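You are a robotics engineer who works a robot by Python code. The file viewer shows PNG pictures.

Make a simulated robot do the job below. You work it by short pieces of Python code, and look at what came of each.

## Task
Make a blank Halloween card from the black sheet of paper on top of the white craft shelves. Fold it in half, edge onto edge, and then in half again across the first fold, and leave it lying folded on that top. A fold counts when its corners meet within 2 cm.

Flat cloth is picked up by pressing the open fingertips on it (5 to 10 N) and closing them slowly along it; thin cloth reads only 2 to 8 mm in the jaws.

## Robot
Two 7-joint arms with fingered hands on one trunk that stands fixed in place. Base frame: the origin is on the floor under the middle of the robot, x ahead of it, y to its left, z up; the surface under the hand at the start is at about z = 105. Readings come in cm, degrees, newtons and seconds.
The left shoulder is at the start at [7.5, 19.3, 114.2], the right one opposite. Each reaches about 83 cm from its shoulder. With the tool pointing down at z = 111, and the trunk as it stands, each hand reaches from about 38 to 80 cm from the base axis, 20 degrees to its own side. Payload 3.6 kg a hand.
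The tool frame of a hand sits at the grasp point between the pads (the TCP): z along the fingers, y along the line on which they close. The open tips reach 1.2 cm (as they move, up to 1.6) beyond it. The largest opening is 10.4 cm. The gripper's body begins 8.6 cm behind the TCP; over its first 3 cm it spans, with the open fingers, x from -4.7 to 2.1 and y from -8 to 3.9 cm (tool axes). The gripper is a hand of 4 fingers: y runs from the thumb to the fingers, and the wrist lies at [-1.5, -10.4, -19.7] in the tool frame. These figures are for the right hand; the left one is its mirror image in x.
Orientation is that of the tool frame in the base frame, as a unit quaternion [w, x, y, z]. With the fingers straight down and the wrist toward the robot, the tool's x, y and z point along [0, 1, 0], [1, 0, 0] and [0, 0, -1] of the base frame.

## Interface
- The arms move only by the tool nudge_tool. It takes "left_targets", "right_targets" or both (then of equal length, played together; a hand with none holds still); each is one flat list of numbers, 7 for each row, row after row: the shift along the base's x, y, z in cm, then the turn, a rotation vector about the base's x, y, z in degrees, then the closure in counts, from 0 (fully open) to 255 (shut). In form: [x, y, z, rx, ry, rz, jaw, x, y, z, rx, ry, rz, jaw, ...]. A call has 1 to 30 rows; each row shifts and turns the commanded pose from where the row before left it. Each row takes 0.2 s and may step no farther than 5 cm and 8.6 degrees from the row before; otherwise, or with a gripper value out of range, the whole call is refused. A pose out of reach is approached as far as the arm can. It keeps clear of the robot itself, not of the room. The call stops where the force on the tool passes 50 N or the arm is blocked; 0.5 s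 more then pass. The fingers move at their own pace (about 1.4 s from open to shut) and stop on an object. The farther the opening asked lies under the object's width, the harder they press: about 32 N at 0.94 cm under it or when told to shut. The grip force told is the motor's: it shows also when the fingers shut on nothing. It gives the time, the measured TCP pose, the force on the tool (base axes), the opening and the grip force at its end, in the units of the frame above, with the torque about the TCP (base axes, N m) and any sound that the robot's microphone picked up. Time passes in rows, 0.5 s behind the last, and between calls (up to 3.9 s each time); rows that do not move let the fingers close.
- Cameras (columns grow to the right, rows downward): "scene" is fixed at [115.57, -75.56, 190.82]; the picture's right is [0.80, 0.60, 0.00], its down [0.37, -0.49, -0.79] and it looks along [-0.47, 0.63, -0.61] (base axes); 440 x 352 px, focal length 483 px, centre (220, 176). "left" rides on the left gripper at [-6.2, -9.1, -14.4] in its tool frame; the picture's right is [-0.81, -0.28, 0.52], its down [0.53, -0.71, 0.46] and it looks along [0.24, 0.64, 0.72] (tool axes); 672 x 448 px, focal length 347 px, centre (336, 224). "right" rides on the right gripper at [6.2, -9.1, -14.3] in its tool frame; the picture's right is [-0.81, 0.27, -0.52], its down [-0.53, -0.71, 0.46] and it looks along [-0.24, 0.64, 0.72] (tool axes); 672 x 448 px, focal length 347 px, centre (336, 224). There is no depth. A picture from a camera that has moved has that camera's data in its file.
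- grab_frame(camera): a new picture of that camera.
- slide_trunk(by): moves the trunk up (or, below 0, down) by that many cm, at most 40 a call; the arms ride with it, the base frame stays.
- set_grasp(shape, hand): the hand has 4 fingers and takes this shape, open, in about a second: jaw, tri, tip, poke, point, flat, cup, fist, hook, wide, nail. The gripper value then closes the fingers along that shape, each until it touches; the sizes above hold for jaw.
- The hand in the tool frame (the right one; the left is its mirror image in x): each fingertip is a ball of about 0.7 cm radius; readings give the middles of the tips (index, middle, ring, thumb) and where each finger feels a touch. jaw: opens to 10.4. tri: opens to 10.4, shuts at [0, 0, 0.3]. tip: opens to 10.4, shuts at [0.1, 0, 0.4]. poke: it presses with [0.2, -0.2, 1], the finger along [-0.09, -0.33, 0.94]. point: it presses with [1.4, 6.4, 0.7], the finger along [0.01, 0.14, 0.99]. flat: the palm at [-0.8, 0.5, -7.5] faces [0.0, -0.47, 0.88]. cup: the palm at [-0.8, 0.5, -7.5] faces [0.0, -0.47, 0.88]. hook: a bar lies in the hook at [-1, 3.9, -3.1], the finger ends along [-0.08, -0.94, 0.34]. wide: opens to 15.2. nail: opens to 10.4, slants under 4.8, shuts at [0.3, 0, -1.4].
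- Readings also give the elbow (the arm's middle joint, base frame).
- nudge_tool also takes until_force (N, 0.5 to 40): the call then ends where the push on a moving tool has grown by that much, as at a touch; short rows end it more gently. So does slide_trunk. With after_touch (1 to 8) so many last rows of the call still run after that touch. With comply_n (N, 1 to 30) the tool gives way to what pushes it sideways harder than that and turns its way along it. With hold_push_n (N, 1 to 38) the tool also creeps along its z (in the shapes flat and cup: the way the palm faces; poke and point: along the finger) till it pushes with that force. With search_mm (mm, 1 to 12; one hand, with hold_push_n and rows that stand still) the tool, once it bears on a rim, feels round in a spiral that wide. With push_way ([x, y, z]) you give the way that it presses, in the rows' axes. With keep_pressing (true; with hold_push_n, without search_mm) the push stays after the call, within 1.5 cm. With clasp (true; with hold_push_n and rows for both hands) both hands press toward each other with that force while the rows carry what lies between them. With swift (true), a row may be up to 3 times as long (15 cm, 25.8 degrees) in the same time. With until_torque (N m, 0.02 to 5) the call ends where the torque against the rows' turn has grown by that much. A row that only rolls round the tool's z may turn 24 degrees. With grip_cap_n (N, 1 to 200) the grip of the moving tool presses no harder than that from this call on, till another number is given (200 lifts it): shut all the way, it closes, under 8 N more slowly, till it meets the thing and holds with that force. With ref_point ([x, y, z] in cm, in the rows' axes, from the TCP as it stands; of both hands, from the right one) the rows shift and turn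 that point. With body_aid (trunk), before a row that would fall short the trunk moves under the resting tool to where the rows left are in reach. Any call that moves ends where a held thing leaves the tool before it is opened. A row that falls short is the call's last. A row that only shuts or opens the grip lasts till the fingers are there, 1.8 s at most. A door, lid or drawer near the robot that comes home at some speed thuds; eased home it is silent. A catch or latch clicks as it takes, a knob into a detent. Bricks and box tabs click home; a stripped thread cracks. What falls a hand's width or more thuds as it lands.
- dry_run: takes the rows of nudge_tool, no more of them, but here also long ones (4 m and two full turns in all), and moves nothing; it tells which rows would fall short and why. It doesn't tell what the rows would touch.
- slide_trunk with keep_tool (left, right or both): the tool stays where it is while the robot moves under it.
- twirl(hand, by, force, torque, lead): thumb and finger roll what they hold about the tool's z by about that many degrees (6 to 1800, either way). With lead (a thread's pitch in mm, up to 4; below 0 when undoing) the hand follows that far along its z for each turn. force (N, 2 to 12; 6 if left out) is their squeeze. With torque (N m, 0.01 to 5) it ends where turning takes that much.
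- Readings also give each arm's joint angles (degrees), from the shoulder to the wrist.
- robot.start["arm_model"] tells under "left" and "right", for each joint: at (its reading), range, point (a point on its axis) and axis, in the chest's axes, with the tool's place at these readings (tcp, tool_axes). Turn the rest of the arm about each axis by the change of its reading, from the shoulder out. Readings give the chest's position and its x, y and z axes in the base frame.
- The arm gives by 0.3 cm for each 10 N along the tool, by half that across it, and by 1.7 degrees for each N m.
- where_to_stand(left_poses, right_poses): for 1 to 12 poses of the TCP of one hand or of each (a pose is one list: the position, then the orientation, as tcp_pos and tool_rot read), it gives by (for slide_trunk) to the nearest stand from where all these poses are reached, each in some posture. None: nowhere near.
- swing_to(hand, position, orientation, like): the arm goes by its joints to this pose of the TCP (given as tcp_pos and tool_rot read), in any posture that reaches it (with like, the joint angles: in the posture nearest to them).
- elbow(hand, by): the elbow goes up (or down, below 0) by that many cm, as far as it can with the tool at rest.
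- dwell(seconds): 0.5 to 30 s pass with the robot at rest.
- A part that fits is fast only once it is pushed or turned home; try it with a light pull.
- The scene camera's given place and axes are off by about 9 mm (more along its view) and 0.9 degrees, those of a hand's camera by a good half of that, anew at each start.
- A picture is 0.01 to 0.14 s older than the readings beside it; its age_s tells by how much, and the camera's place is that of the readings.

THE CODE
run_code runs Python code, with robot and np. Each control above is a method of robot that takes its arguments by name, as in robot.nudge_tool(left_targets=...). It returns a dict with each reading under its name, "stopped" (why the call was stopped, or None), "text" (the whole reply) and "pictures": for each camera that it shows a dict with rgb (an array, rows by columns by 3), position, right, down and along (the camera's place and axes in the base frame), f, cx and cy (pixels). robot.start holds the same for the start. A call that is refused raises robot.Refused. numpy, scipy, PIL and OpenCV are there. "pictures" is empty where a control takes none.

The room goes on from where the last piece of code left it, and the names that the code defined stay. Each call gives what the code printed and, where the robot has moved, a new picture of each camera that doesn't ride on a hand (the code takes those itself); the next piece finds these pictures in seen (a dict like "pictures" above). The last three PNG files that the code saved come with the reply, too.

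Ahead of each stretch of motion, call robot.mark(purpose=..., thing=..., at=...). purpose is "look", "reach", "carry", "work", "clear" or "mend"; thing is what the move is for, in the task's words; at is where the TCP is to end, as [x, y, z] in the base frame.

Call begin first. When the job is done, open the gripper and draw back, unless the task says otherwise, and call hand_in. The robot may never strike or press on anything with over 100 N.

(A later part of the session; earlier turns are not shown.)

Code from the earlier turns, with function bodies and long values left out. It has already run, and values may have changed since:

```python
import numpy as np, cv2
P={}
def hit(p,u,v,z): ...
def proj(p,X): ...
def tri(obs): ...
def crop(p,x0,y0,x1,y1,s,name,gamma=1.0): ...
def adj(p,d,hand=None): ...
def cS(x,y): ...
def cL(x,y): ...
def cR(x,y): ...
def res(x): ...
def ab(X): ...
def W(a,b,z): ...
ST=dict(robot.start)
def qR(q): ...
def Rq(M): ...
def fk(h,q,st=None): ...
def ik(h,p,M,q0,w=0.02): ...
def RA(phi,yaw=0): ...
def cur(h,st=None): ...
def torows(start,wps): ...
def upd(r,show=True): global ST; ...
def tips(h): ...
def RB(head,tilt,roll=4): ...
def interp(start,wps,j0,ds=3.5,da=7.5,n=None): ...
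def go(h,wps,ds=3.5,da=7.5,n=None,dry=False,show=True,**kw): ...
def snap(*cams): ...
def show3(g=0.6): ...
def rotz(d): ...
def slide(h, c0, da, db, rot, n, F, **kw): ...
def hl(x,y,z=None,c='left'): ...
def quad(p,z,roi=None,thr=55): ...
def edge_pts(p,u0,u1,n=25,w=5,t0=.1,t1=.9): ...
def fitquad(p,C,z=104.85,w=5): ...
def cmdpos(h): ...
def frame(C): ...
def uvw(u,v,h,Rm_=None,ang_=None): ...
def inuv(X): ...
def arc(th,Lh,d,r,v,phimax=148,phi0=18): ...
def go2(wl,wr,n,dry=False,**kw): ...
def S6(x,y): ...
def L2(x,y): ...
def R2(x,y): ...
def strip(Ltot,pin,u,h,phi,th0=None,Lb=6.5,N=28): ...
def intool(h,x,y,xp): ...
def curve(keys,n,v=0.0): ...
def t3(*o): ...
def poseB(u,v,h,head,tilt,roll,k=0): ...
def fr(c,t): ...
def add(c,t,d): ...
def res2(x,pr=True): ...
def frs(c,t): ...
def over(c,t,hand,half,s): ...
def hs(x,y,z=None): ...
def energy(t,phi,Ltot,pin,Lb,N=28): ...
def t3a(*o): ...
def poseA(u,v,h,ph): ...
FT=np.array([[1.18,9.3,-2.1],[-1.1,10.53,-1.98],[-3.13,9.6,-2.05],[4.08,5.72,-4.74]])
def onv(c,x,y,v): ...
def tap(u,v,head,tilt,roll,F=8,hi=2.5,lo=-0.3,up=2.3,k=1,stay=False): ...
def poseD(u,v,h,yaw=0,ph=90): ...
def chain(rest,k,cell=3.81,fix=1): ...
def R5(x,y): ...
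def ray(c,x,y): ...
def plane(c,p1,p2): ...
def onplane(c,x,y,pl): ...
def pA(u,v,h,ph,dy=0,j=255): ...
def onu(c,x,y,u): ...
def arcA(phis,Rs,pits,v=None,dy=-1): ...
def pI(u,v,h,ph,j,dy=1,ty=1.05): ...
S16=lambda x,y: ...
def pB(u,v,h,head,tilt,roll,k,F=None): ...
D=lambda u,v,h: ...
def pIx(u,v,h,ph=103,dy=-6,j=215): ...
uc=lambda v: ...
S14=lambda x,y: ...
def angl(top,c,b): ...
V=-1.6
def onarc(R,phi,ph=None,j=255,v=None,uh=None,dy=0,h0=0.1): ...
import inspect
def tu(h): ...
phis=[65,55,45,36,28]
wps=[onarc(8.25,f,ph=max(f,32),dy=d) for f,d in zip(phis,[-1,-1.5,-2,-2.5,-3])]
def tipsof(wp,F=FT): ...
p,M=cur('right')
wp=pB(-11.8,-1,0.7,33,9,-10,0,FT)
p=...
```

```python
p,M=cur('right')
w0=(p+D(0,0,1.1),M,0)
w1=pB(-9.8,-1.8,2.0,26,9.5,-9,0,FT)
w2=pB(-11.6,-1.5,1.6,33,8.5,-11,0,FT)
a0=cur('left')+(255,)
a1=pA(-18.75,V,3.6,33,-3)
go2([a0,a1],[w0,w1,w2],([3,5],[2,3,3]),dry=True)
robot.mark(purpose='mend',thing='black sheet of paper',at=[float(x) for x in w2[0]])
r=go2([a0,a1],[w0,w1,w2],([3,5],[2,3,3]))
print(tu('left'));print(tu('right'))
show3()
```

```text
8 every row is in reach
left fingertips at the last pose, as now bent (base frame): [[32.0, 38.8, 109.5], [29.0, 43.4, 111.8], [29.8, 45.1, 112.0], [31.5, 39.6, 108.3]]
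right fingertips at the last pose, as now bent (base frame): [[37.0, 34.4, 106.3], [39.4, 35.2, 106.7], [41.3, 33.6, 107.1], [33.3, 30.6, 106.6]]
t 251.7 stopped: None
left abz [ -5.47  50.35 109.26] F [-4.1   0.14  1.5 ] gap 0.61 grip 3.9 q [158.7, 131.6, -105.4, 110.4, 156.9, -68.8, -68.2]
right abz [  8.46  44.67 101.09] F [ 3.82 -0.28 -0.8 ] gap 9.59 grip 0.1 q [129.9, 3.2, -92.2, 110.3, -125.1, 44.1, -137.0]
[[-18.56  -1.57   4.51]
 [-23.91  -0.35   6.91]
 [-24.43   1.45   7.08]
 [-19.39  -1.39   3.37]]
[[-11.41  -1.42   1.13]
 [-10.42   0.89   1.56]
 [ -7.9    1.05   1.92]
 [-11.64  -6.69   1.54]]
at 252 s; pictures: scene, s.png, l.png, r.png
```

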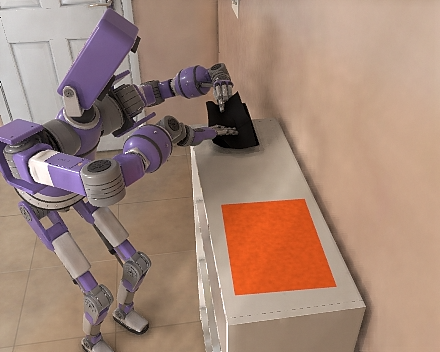

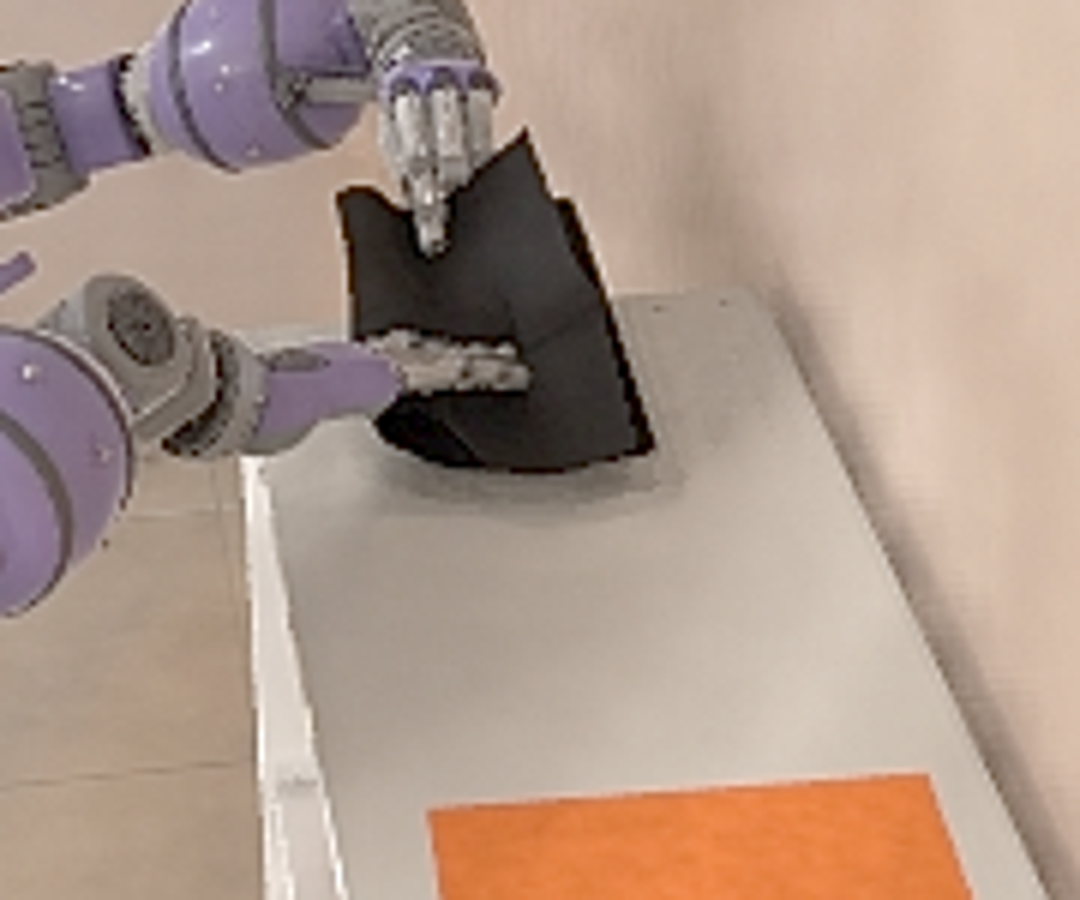

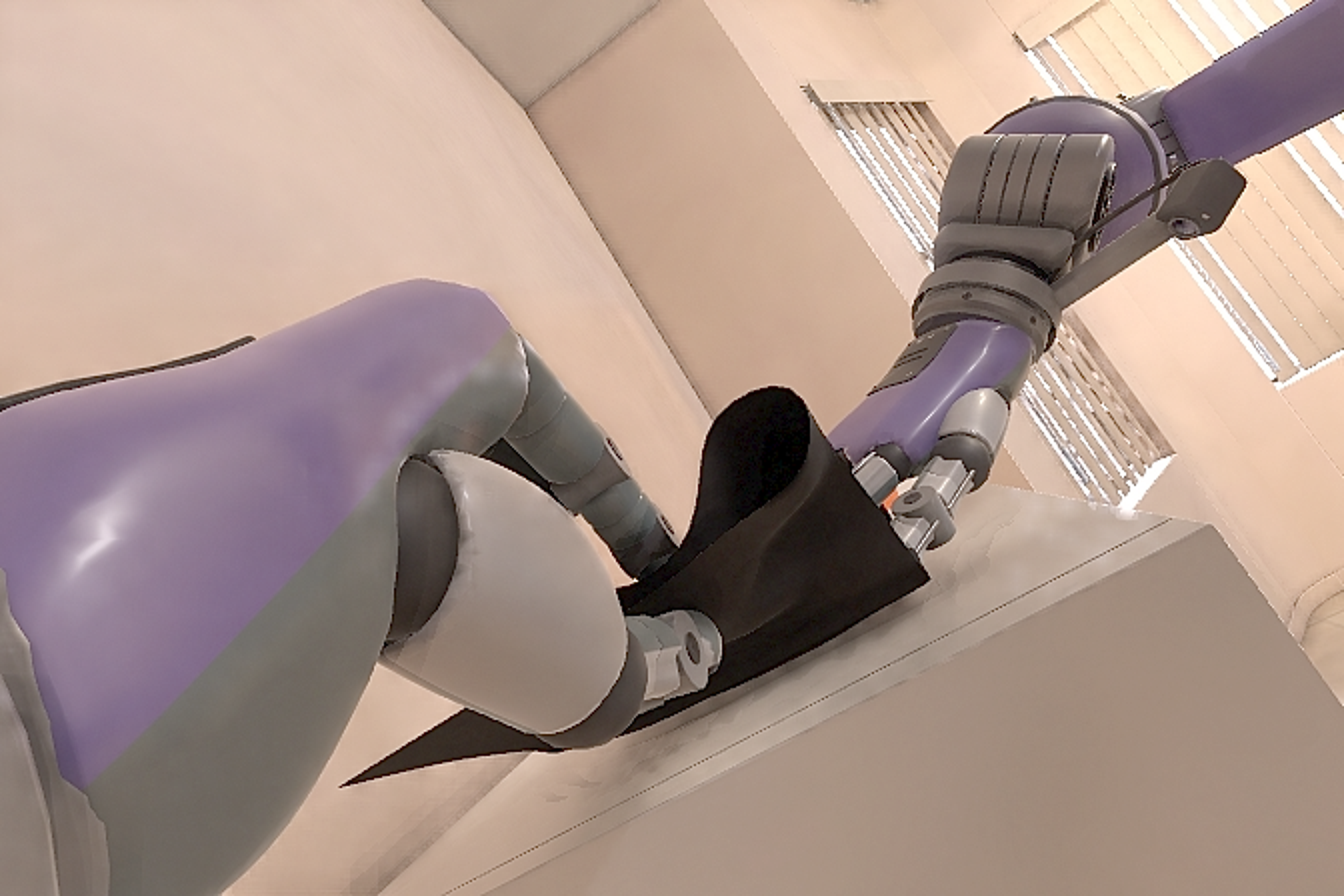

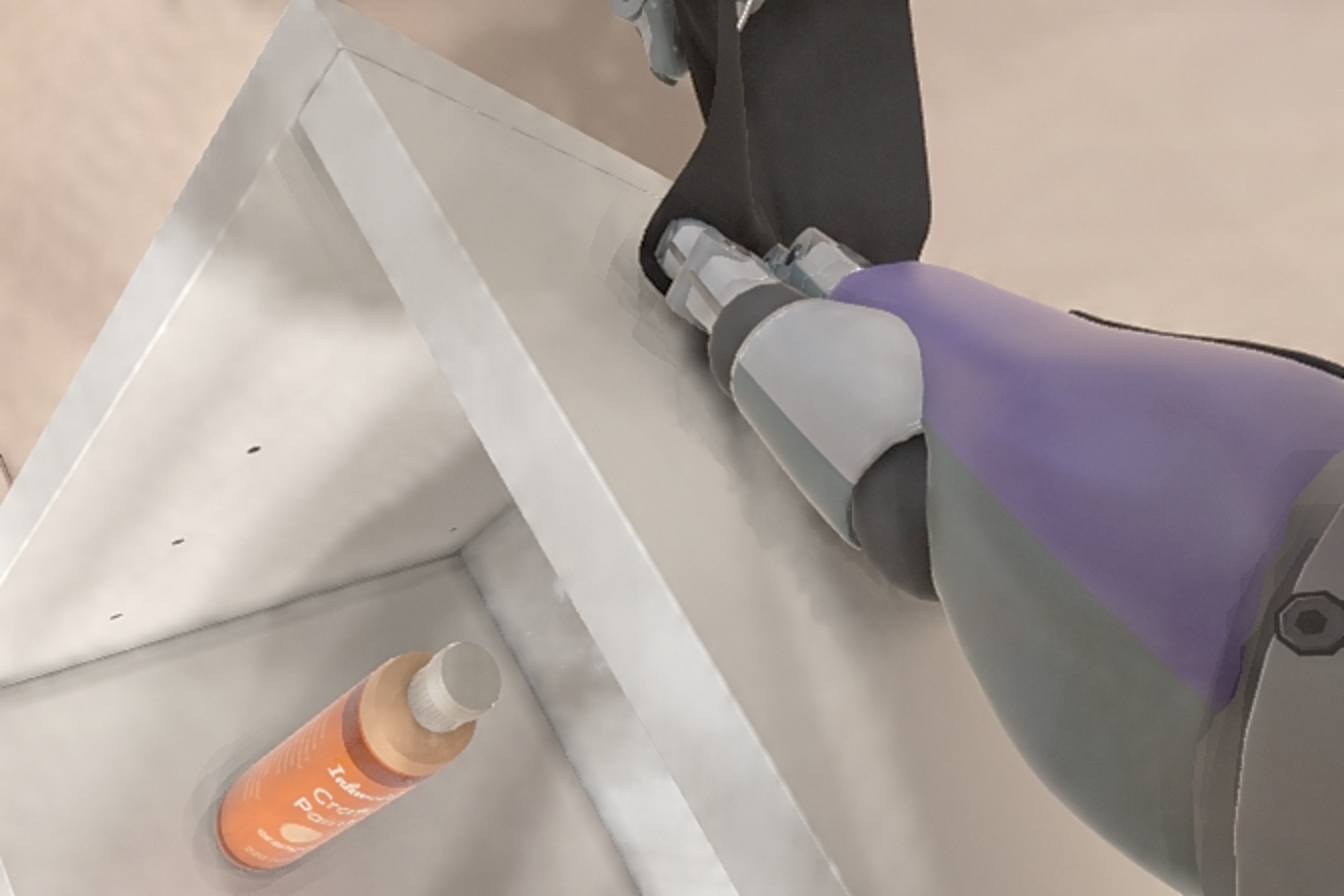

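```python
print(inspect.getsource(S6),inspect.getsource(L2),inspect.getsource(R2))
print('nose near',t3(L2(930,578),R2(641,260)))
print('far corner inner/outer',t3(L2(342,787),S6(527,128)),t3(L2(342,787),S6(568,200)))
def prj(c,X):
    p=P[c];d=np.array(X)-np.array(p['position']);z=d@np.array(p['along']);return np.array([p['cx']+p['f']*(d@np.array(p['right']))/z,p['cy']+p['f']*(d@np.array(p['down']))/z])
for t in tips('right'):
    x=prj('scene',W(*t));print((x-[150,70])*6, prj('right',W(*t))*2)
crop(P['scene'],195,85,275,160,14,'s.png',0.45)
crop(P['right'],290,0,490,160,6,'r.png',0.45)
```

```text
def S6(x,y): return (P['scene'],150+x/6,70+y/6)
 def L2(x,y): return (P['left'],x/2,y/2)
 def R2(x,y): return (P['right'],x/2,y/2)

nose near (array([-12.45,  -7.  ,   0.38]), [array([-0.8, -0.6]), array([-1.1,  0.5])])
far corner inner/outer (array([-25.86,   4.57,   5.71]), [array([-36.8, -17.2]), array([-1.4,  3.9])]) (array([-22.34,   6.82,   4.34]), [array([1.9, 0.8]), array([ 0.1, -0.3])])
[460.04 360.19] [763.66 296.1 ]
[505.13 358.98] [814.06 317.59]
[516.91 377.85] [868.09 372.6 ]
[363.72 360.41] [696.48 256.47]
at 252 s; pictures: s.png, r.png
```

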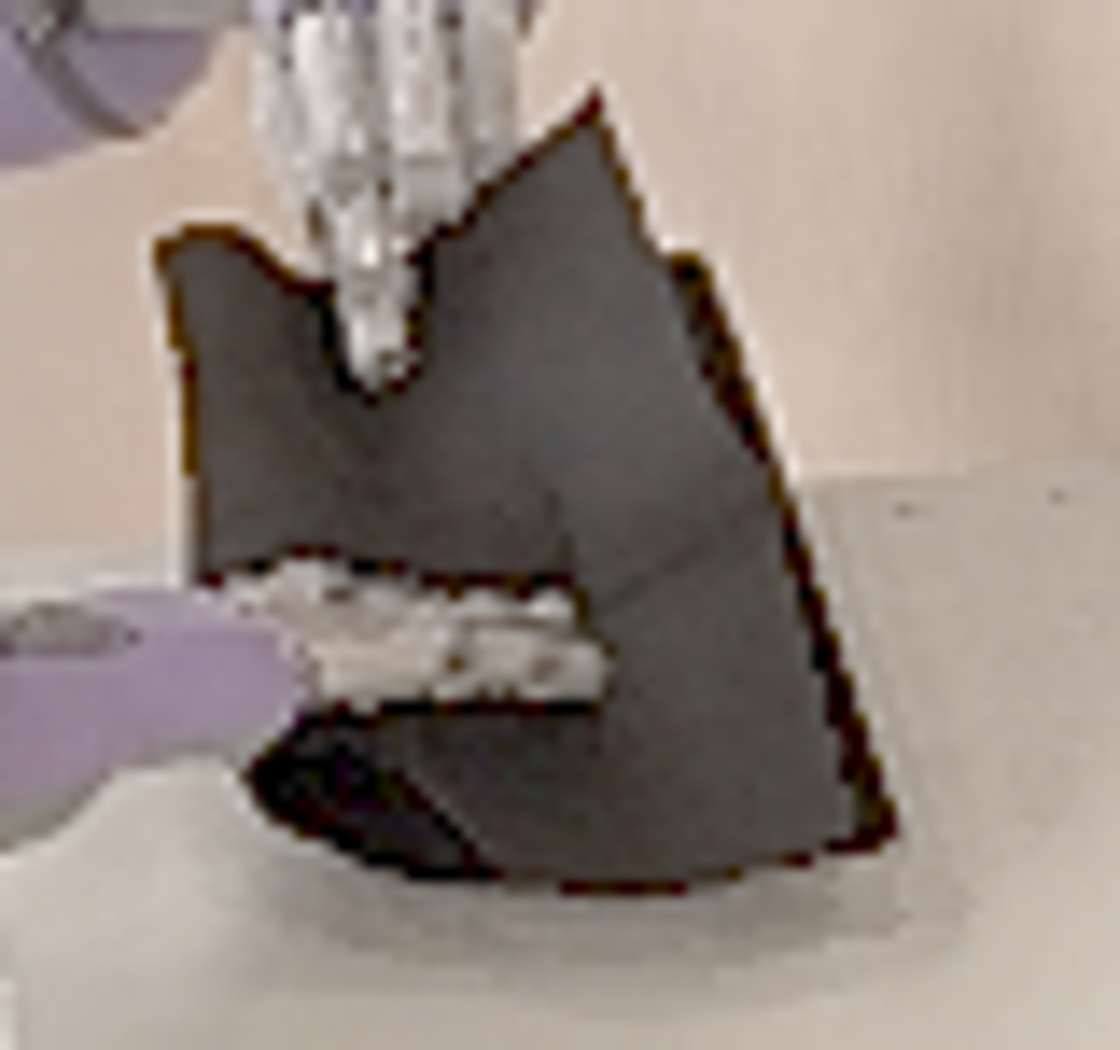

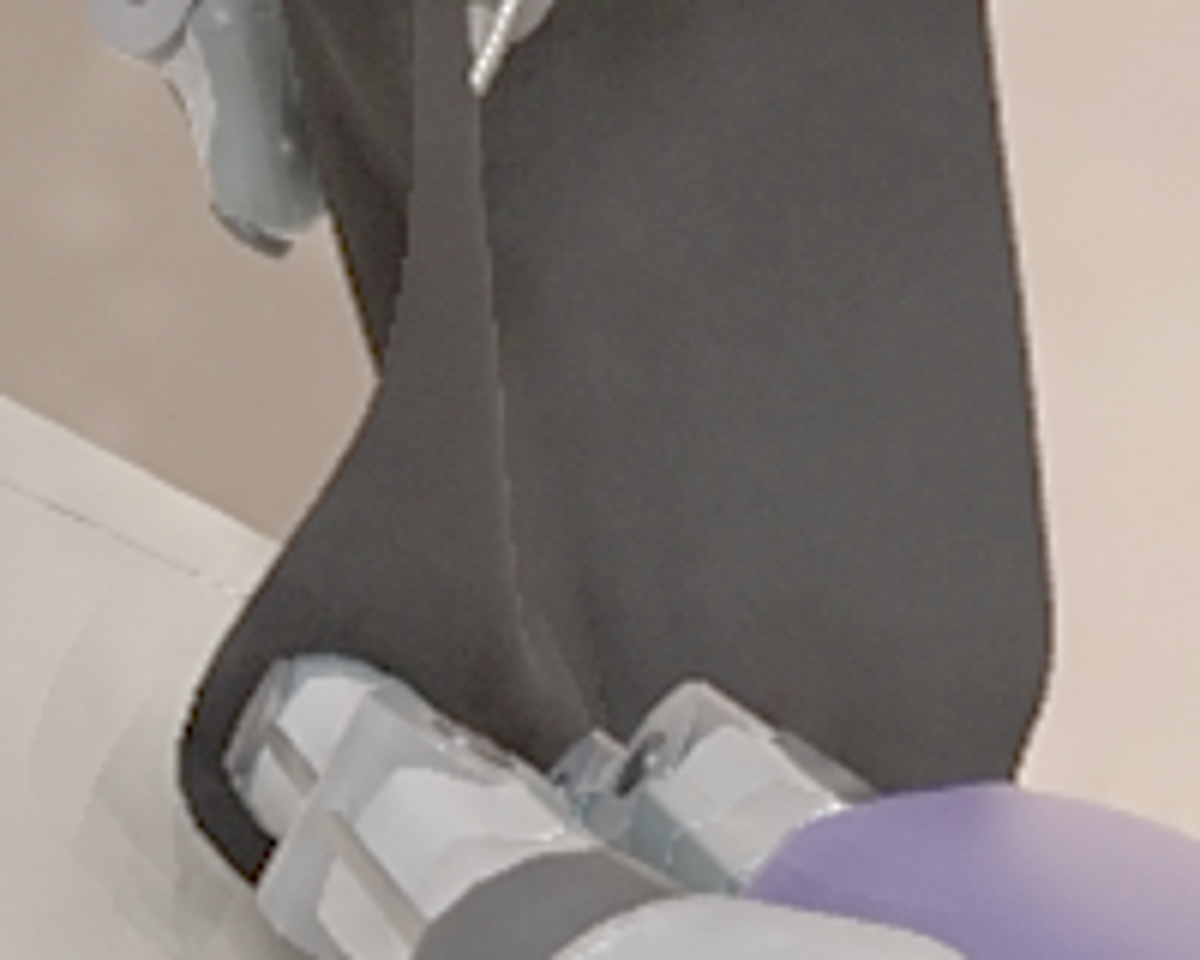

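```python
p,M=cur('right')
w=[(p+D(0.7,-0.4,0.6),M,0),(p+D(0.7,-0.6,2.0),M,0)]
robot.mark(purpose='mend',thing='black sheet of paper',at=[float(x) for x in w[-1][0]])
r=go('right',w,n=[2,3])
print(tu('left'));print(tu('right'))
show3()
```

```text
t 253.2 stopped: None
left abz [ -5.46  50.36 109.21] F [0.42 0.57 0.  ] gap 0.61 grip 4.1 q [158.8, 131.6, -105.5, 110.5, 156.9, -68.7, -68.3]
right abz [  9.02  44.07 103.3 ] F [0.28 0.28 0.3 ] gap 0.0 grip 0.1 q [132.8, 5.1, -90.5, 111.4, -120.4, 44.2, -139.1]
[[-18.55  -1.56   4.46]
 [-23.9   -0.34   6.86]
 [-24.41   1.47   7.03]
 [-19.48  -1.38   3.31]]
[[-11.13  -2.03   3.3 ]
 [ -9.79   0.12   3.48]
 [ -7.45   0.44   4.1 ]
 [-11.1   -7.32   3.6 ]]
at 253 s; pictures: scene, s.png, l.png, r.png
```

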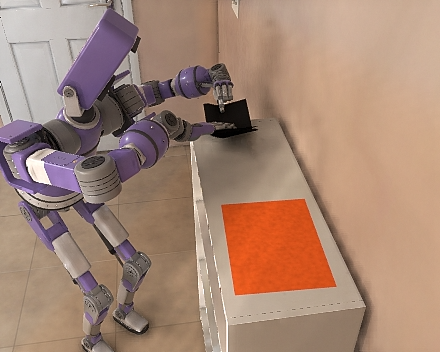

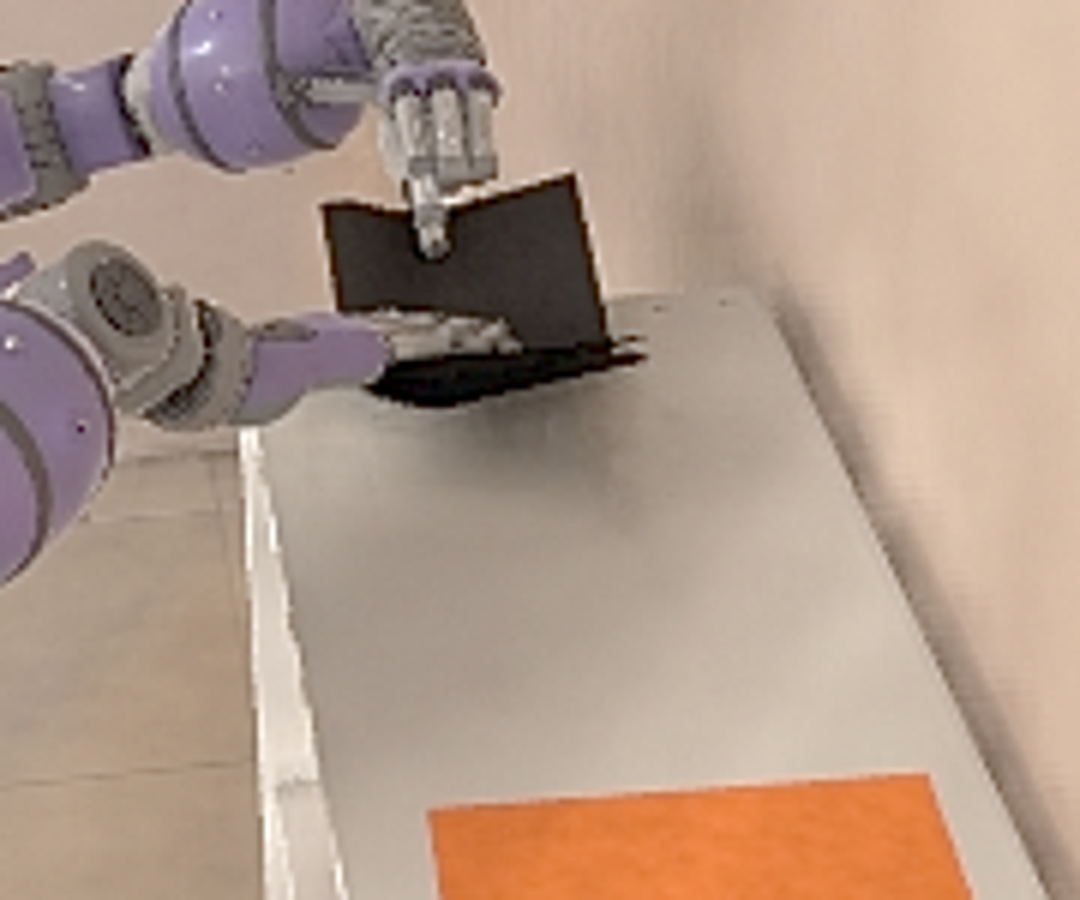

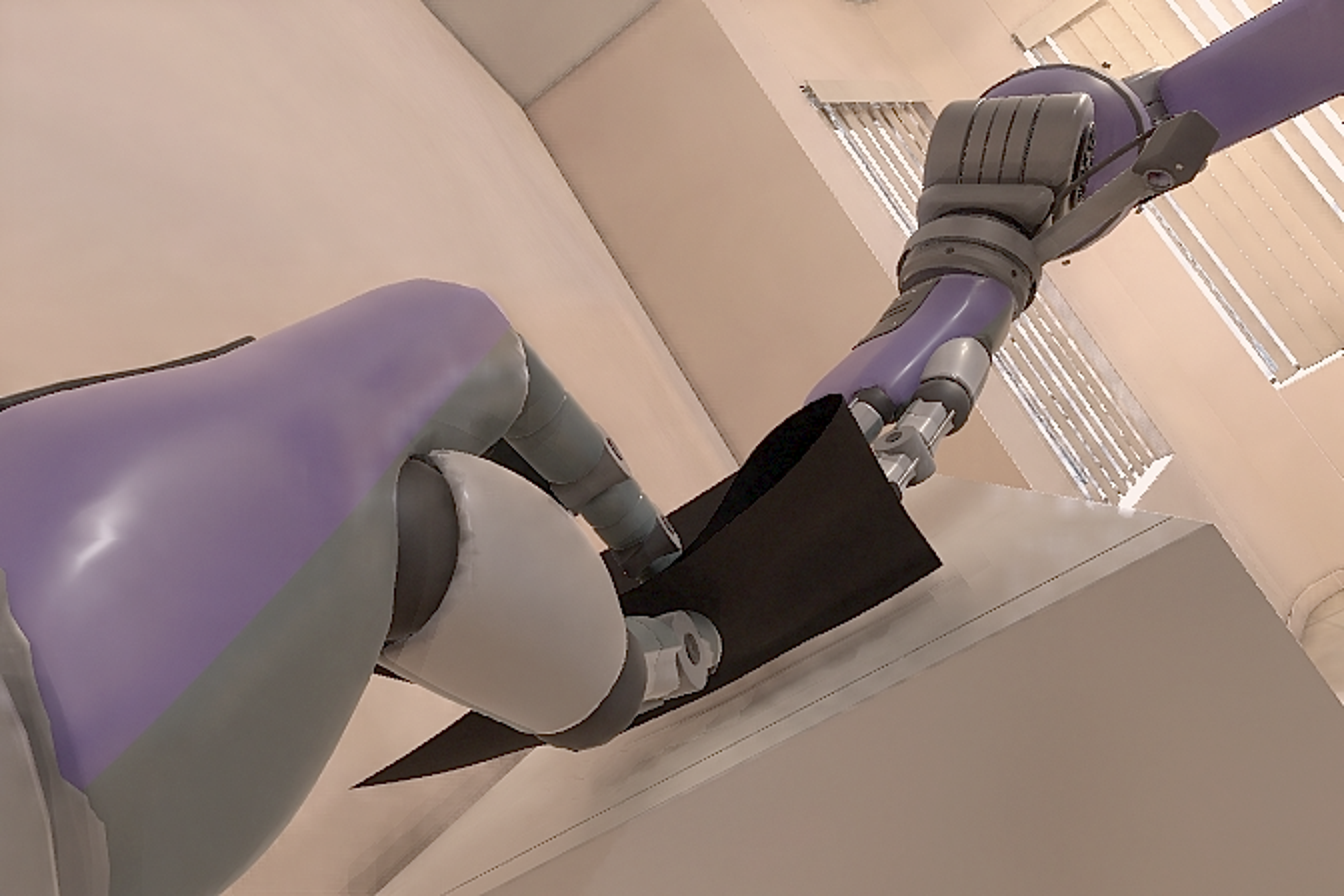

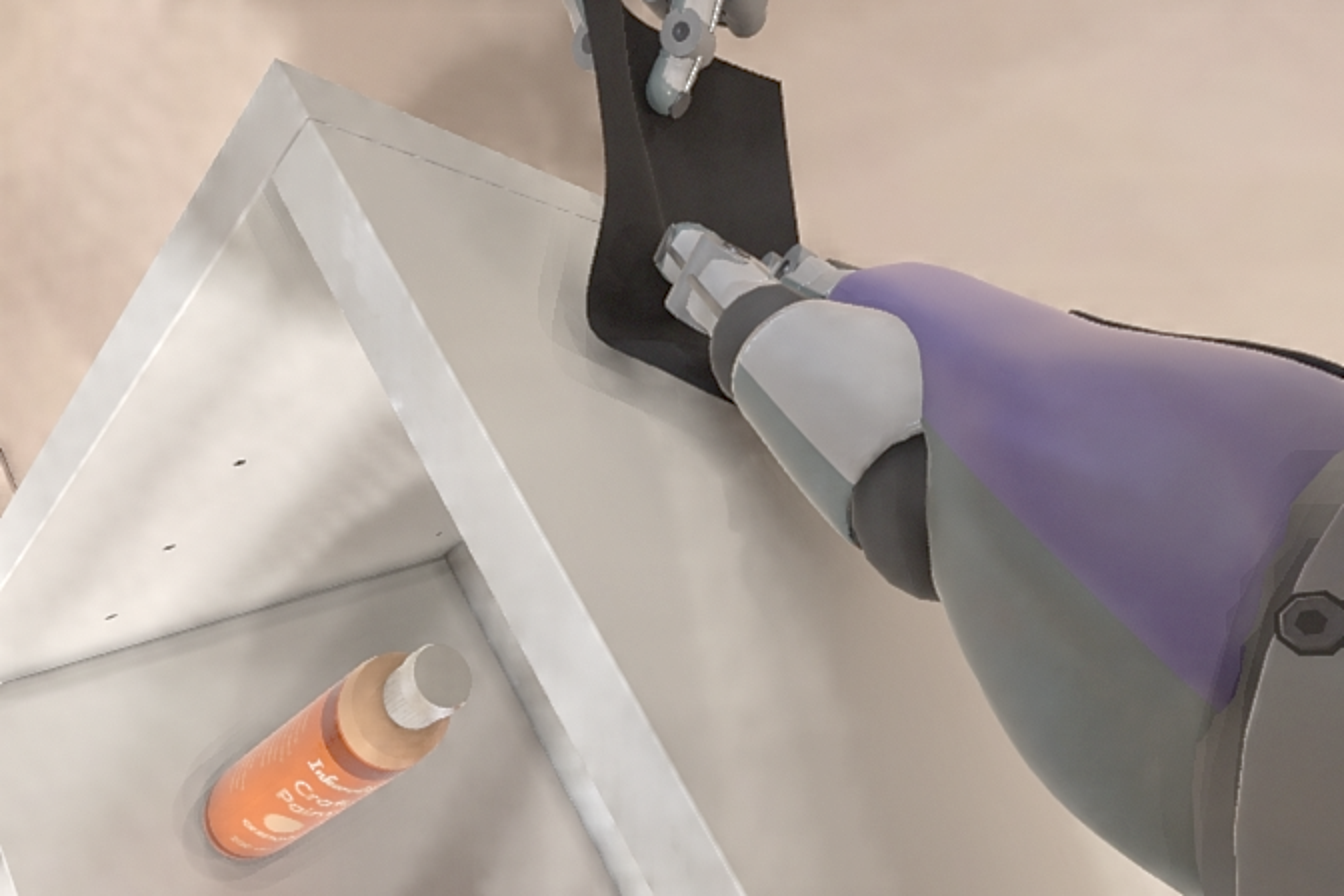

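```python
N0,e=t3(L2(942,567),R2(592,330));print('nose near',N0,e)
print('flap near corner',t3(L2(840,394),S6(322,204)))
print('far corner',t3(L2(352,787),S6(576,174),R2(781,82)))
for p in [(730,400),(680,378),(640,360),(605,343),(590,322),(589,285),(600,225),(606,160),(600,90),(585,0)]:
    print(p,np.round(onv('right',*p,N0[1]),2))
print('scene far crease',onv.__name__)
def onvs(x,y,v):
    o,d=ray(P['scene'],150+x/6,70+y/6);o2=inuv(o);d2=inuv(o+d)-o2;return o2+d2*(v-o2[1])/d2[1]
print(onvs(610,345,7.6))
for p in [(781,82),(790,170),(800,243)]: print(p,np.round(onv('right',*p,7.5),2))
crop(P['right'],260,0,460,220,5,'r.png',0.45)
crop(P['scene'],195,85,275,160,14,'s.png',0.45)
```

```text
nose near [-11.42  -7.51   0.33] [array([-0.3, -0.2]), array([-0.4,  0.2])]
flap near corner (array([-20.87,  -7.44,   6.21]), [array([ 3.1, -1.3]), array([ 0.4, -0.1])])
far corner (array([-21.23,   7.4 ,   5.91]), [array([-10.9, -31.8]), array([1.2, 1.4]), array([-14.5,   5.4])])
(730, 400) [-7.68 -7.51  2.47]
(680, 378) [-8.89 -7.51  1.7 ]
(640, 360) [-9.92 -7.51  1.05]
(605, 343) [-10.9   -7.51   0.48]
(590, 322) [-11.61  -7.51   0.43]
(589, 285) [-12.39  -7.51   0.98]
(600, 225) [-13.37  -7.51   2.15]
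(606, 160) [-14.52  -7.51   3.24]
(600, 90) [-15.98  -7.51   4.12]
(585, 0) [-18.01  -7.51   5.1 ]
scene far crease onv
[-14.12   7.6   -0.53]
(781, 82) [-20.67   7.5    7.11]
(790, 170) [-17.37   7.5    5.27]
(800, 243) [-14.52   7.5    3.82]
at 253 s; pictures: r.png, s.png
```

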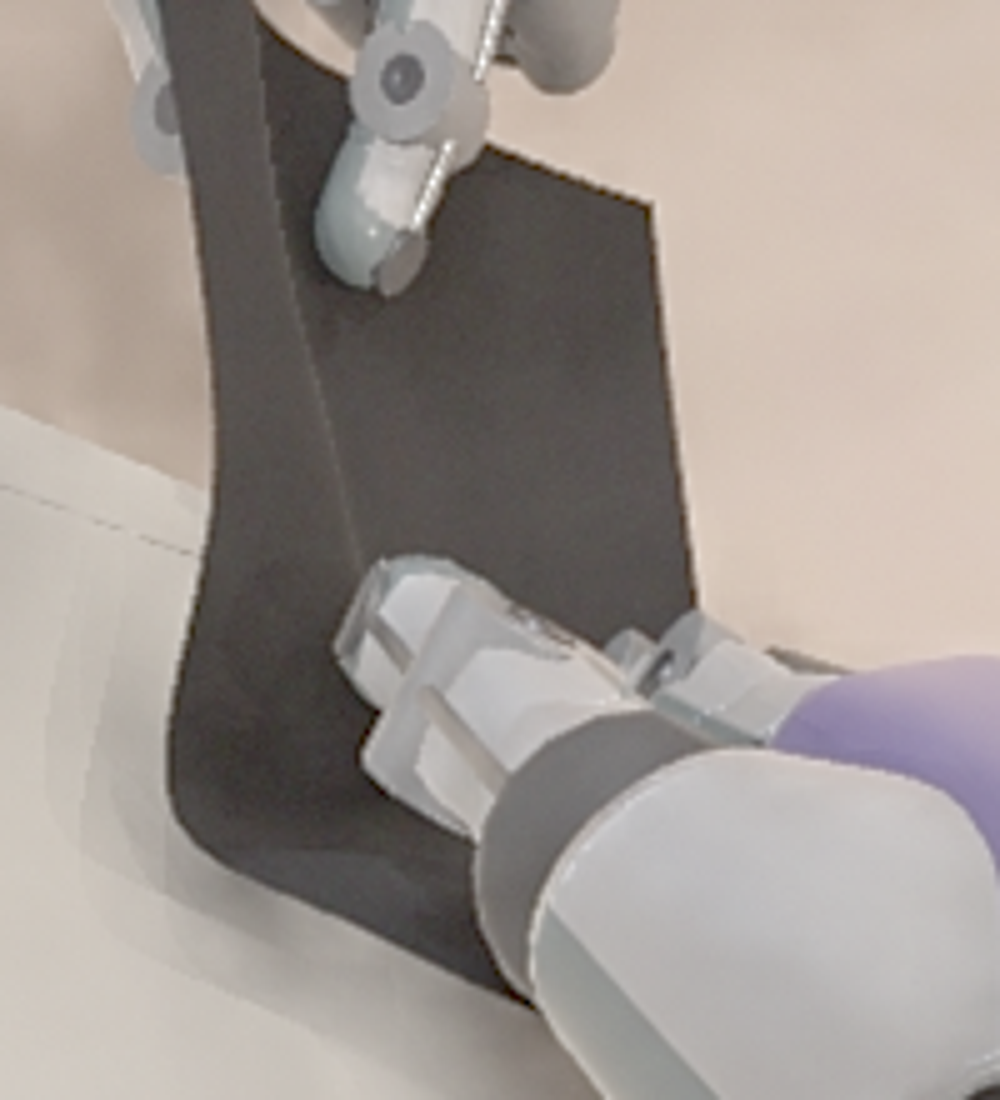

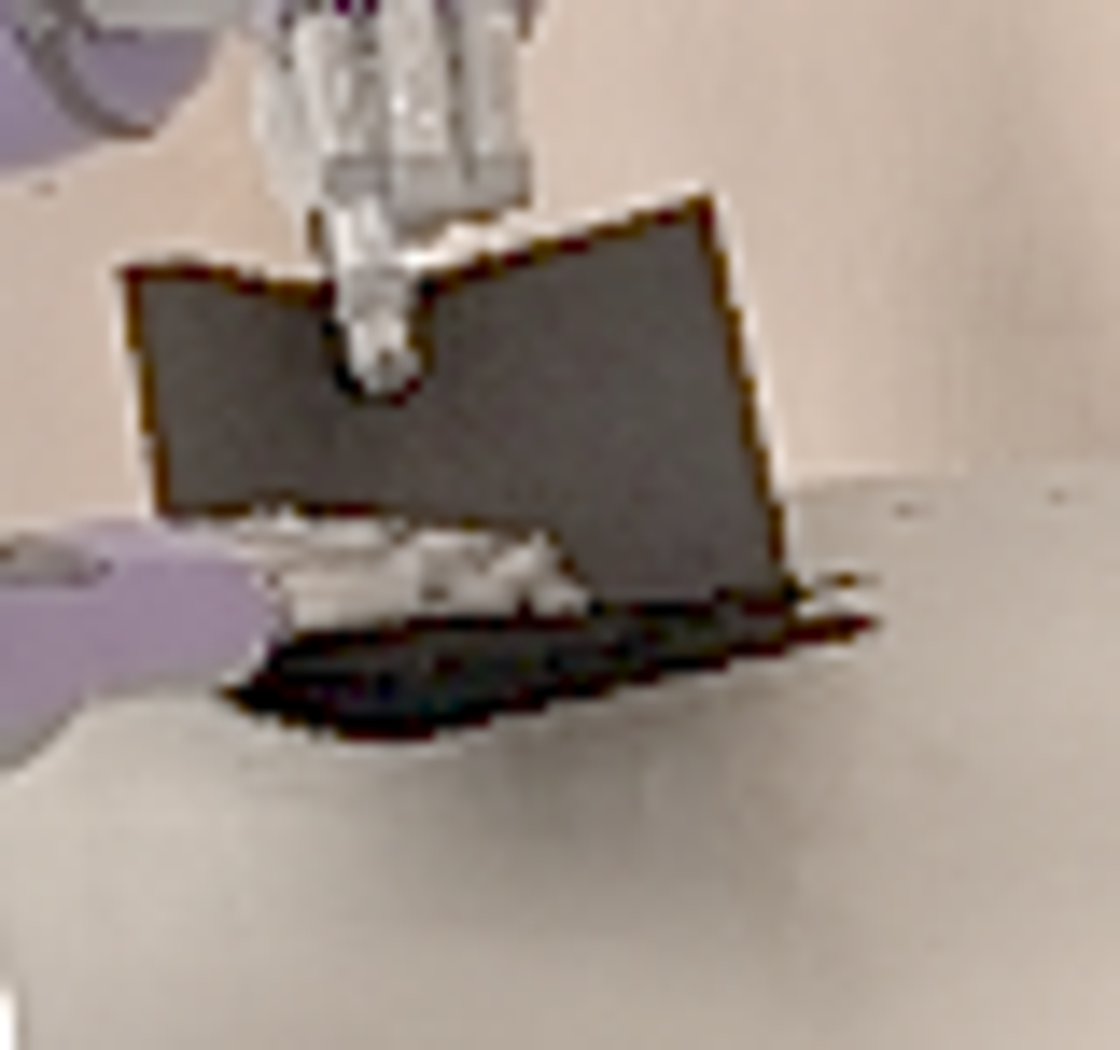

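```python
w=[pB(-12.35,-1.5,2.8,33,8.5,-11,0,FT),pB(-12.45,-1.4,1.6,33,8.5,-11,0,FT),pB(-12.3,-1.4,0.9,33,8.5,-11,0,FT),pB(-12.25,-1.4,0.0,33,8.5,-11,0,FT)]
go('right',w,n=[2,3,2,4],dry=True)
robot.mark(purpose='mend',thing='black sheet of paper',at=[float(x) for x in w[-1][0]])
r=go('right',w,n=[2,3,2,4],until_force=7)
print(tu('left'));print(tu('right'))
print([l for l in r['text'].split('\n') if 'touch' in l])
show3()
```

```text
11 every row is in reach
right fingertips at the last pose, as now bent (base frame): [[36.6, 34.9, 105.5], [39.0, 35.5, 105.8], [41.0, 34.1, 106.3], [32.9, 31.0, 105.7]]
t 256.1 stopped: None
left abz [ -5.42  50.34 109.19] F [ 0.35  0.64 -0.7 ] gap 0.6 grip 4.2 q [158.8, 131.6, -105.6, 110.6, 156.9, -68.6, -68.3]
right abz [  7.57  44.86 100.47] F [-0.42  0.14  2.9 ] gap 0.0 grip 0.1 q [127.6, 2.6, -92.4, 110.8, -129.9, 43.9, -135.0]
[[-18.46  -1.56   4.51]
 [-23.86  -0.36   6.84]
 [-24.38   1.45   7.01]
 [-19.33  -1.34   3.3 ]]
[[-12.56  -1.35   0.9 ]
 [-11.14   0.76   0.96]
 [ -8.83   1.23   1.62]
 [-12.62  -6.73   0.91]]
[]
at 256 s; pictures: scene, s.png, l.png, r.png
```

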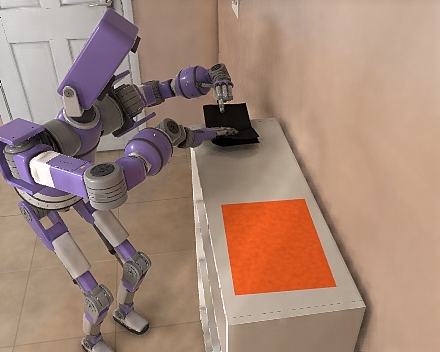

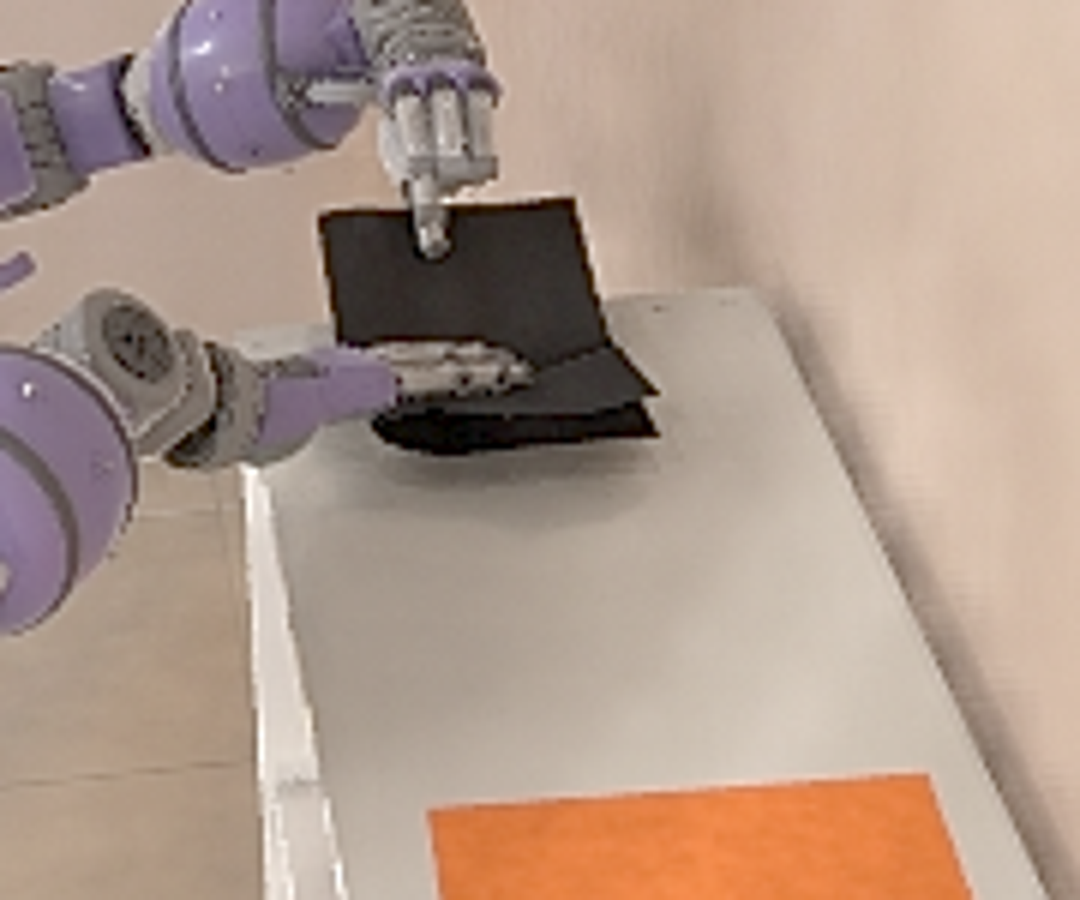

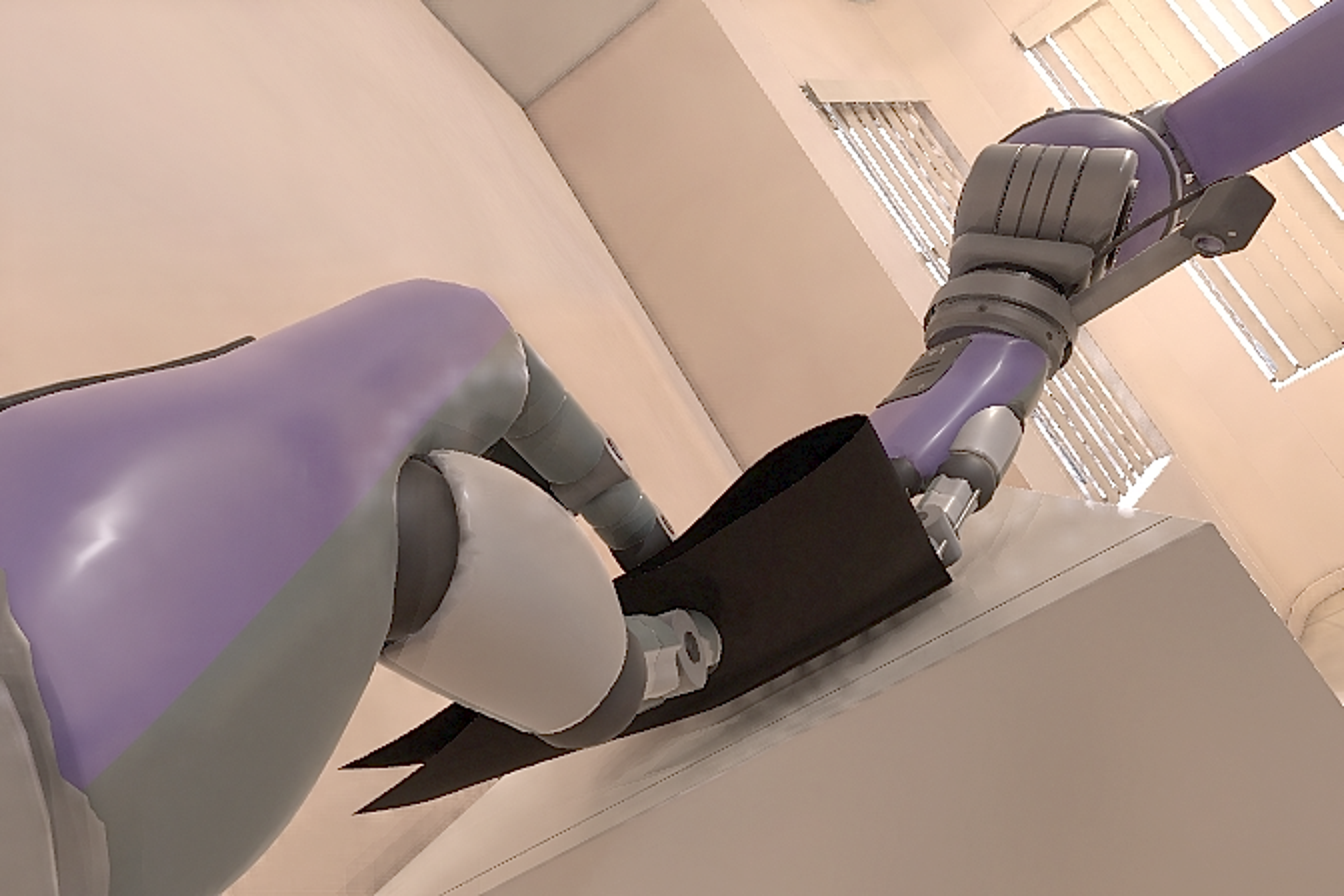

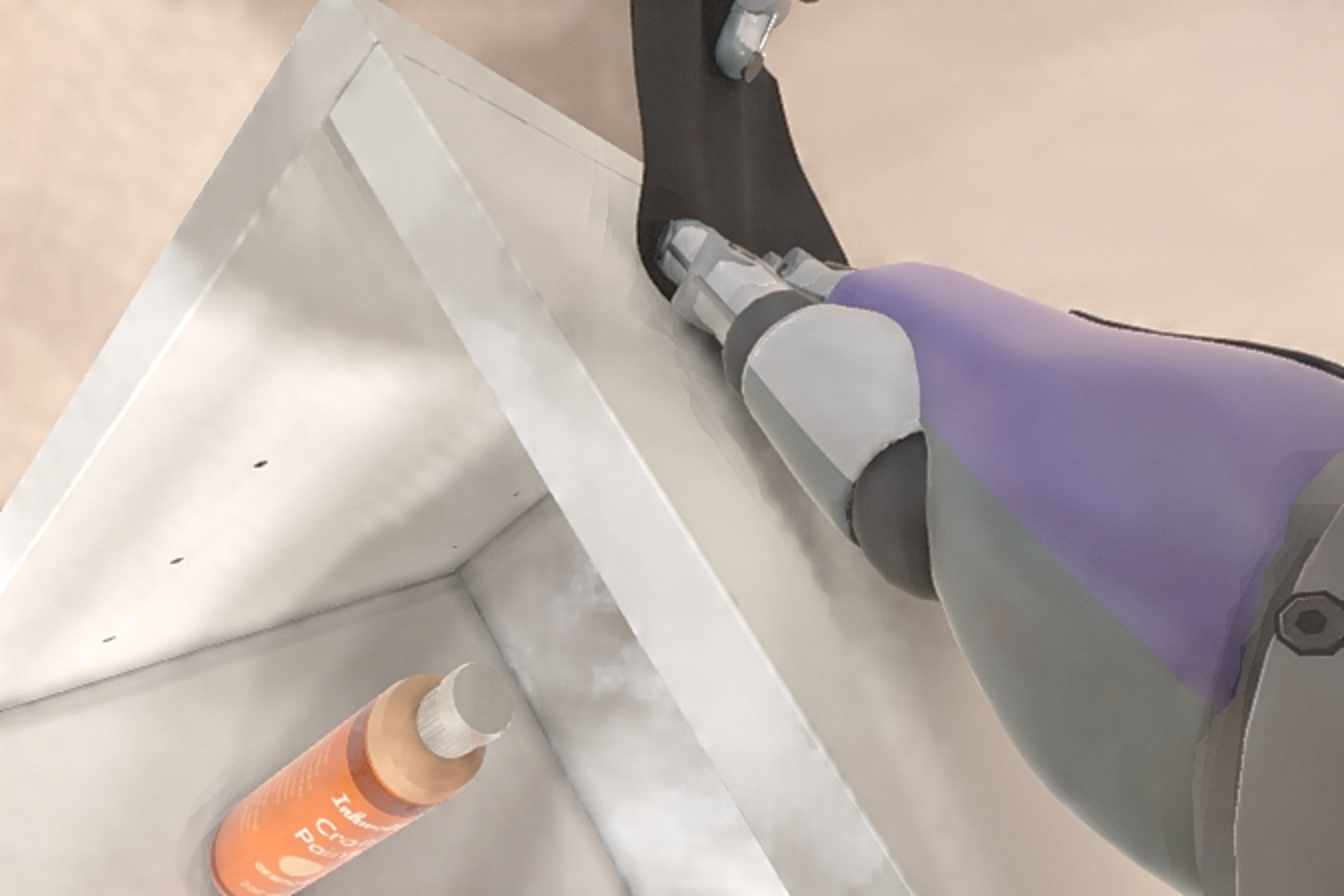

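```python
print(onv('left',952,583,-7.5), onv('left',866,414,-7.5))
for p in [(672,300),(652,278),(640,250),(638,215),(643,170),(638,100),(631,0)]:
    print(p,np.round(onv('right',*p,-7.5),2))
print(onvs(612,346,7.5))
print(ST['right_fingertips'])
crop(P['left'],400,220,520,320,9,'l.png',0.45)
crop(P['scene'],195,85,275,160,14,'s.png',0.45)
```

```text
[-11.56  -7.5   -0.29] [-21.24  -7.5    5.52]
(672, 300) [-11.58  -7.5    0.15]
(652, 278) [-12.32  -7.5    0.06]
(640, 250) [-13.05  -7.5    0.2 ]
(638, 215) [-13.72  -7.5    0.65]
(643, 170) [-14.44  -7.5    1.36]
(638, 100) [-15.78  -7.5    2.2 ]
(631, 0) [-17.67  -7.5    3.4 ]
[-13.23   7.5   -0.04]
[[1.23, 9.75, -2.62], [-1.08, 10.56, -1.93], [-3.36, 9.82, -2.44], [4.15, 5.72, -4.67]]
at 256 s; pictures: l.png, s.png
```

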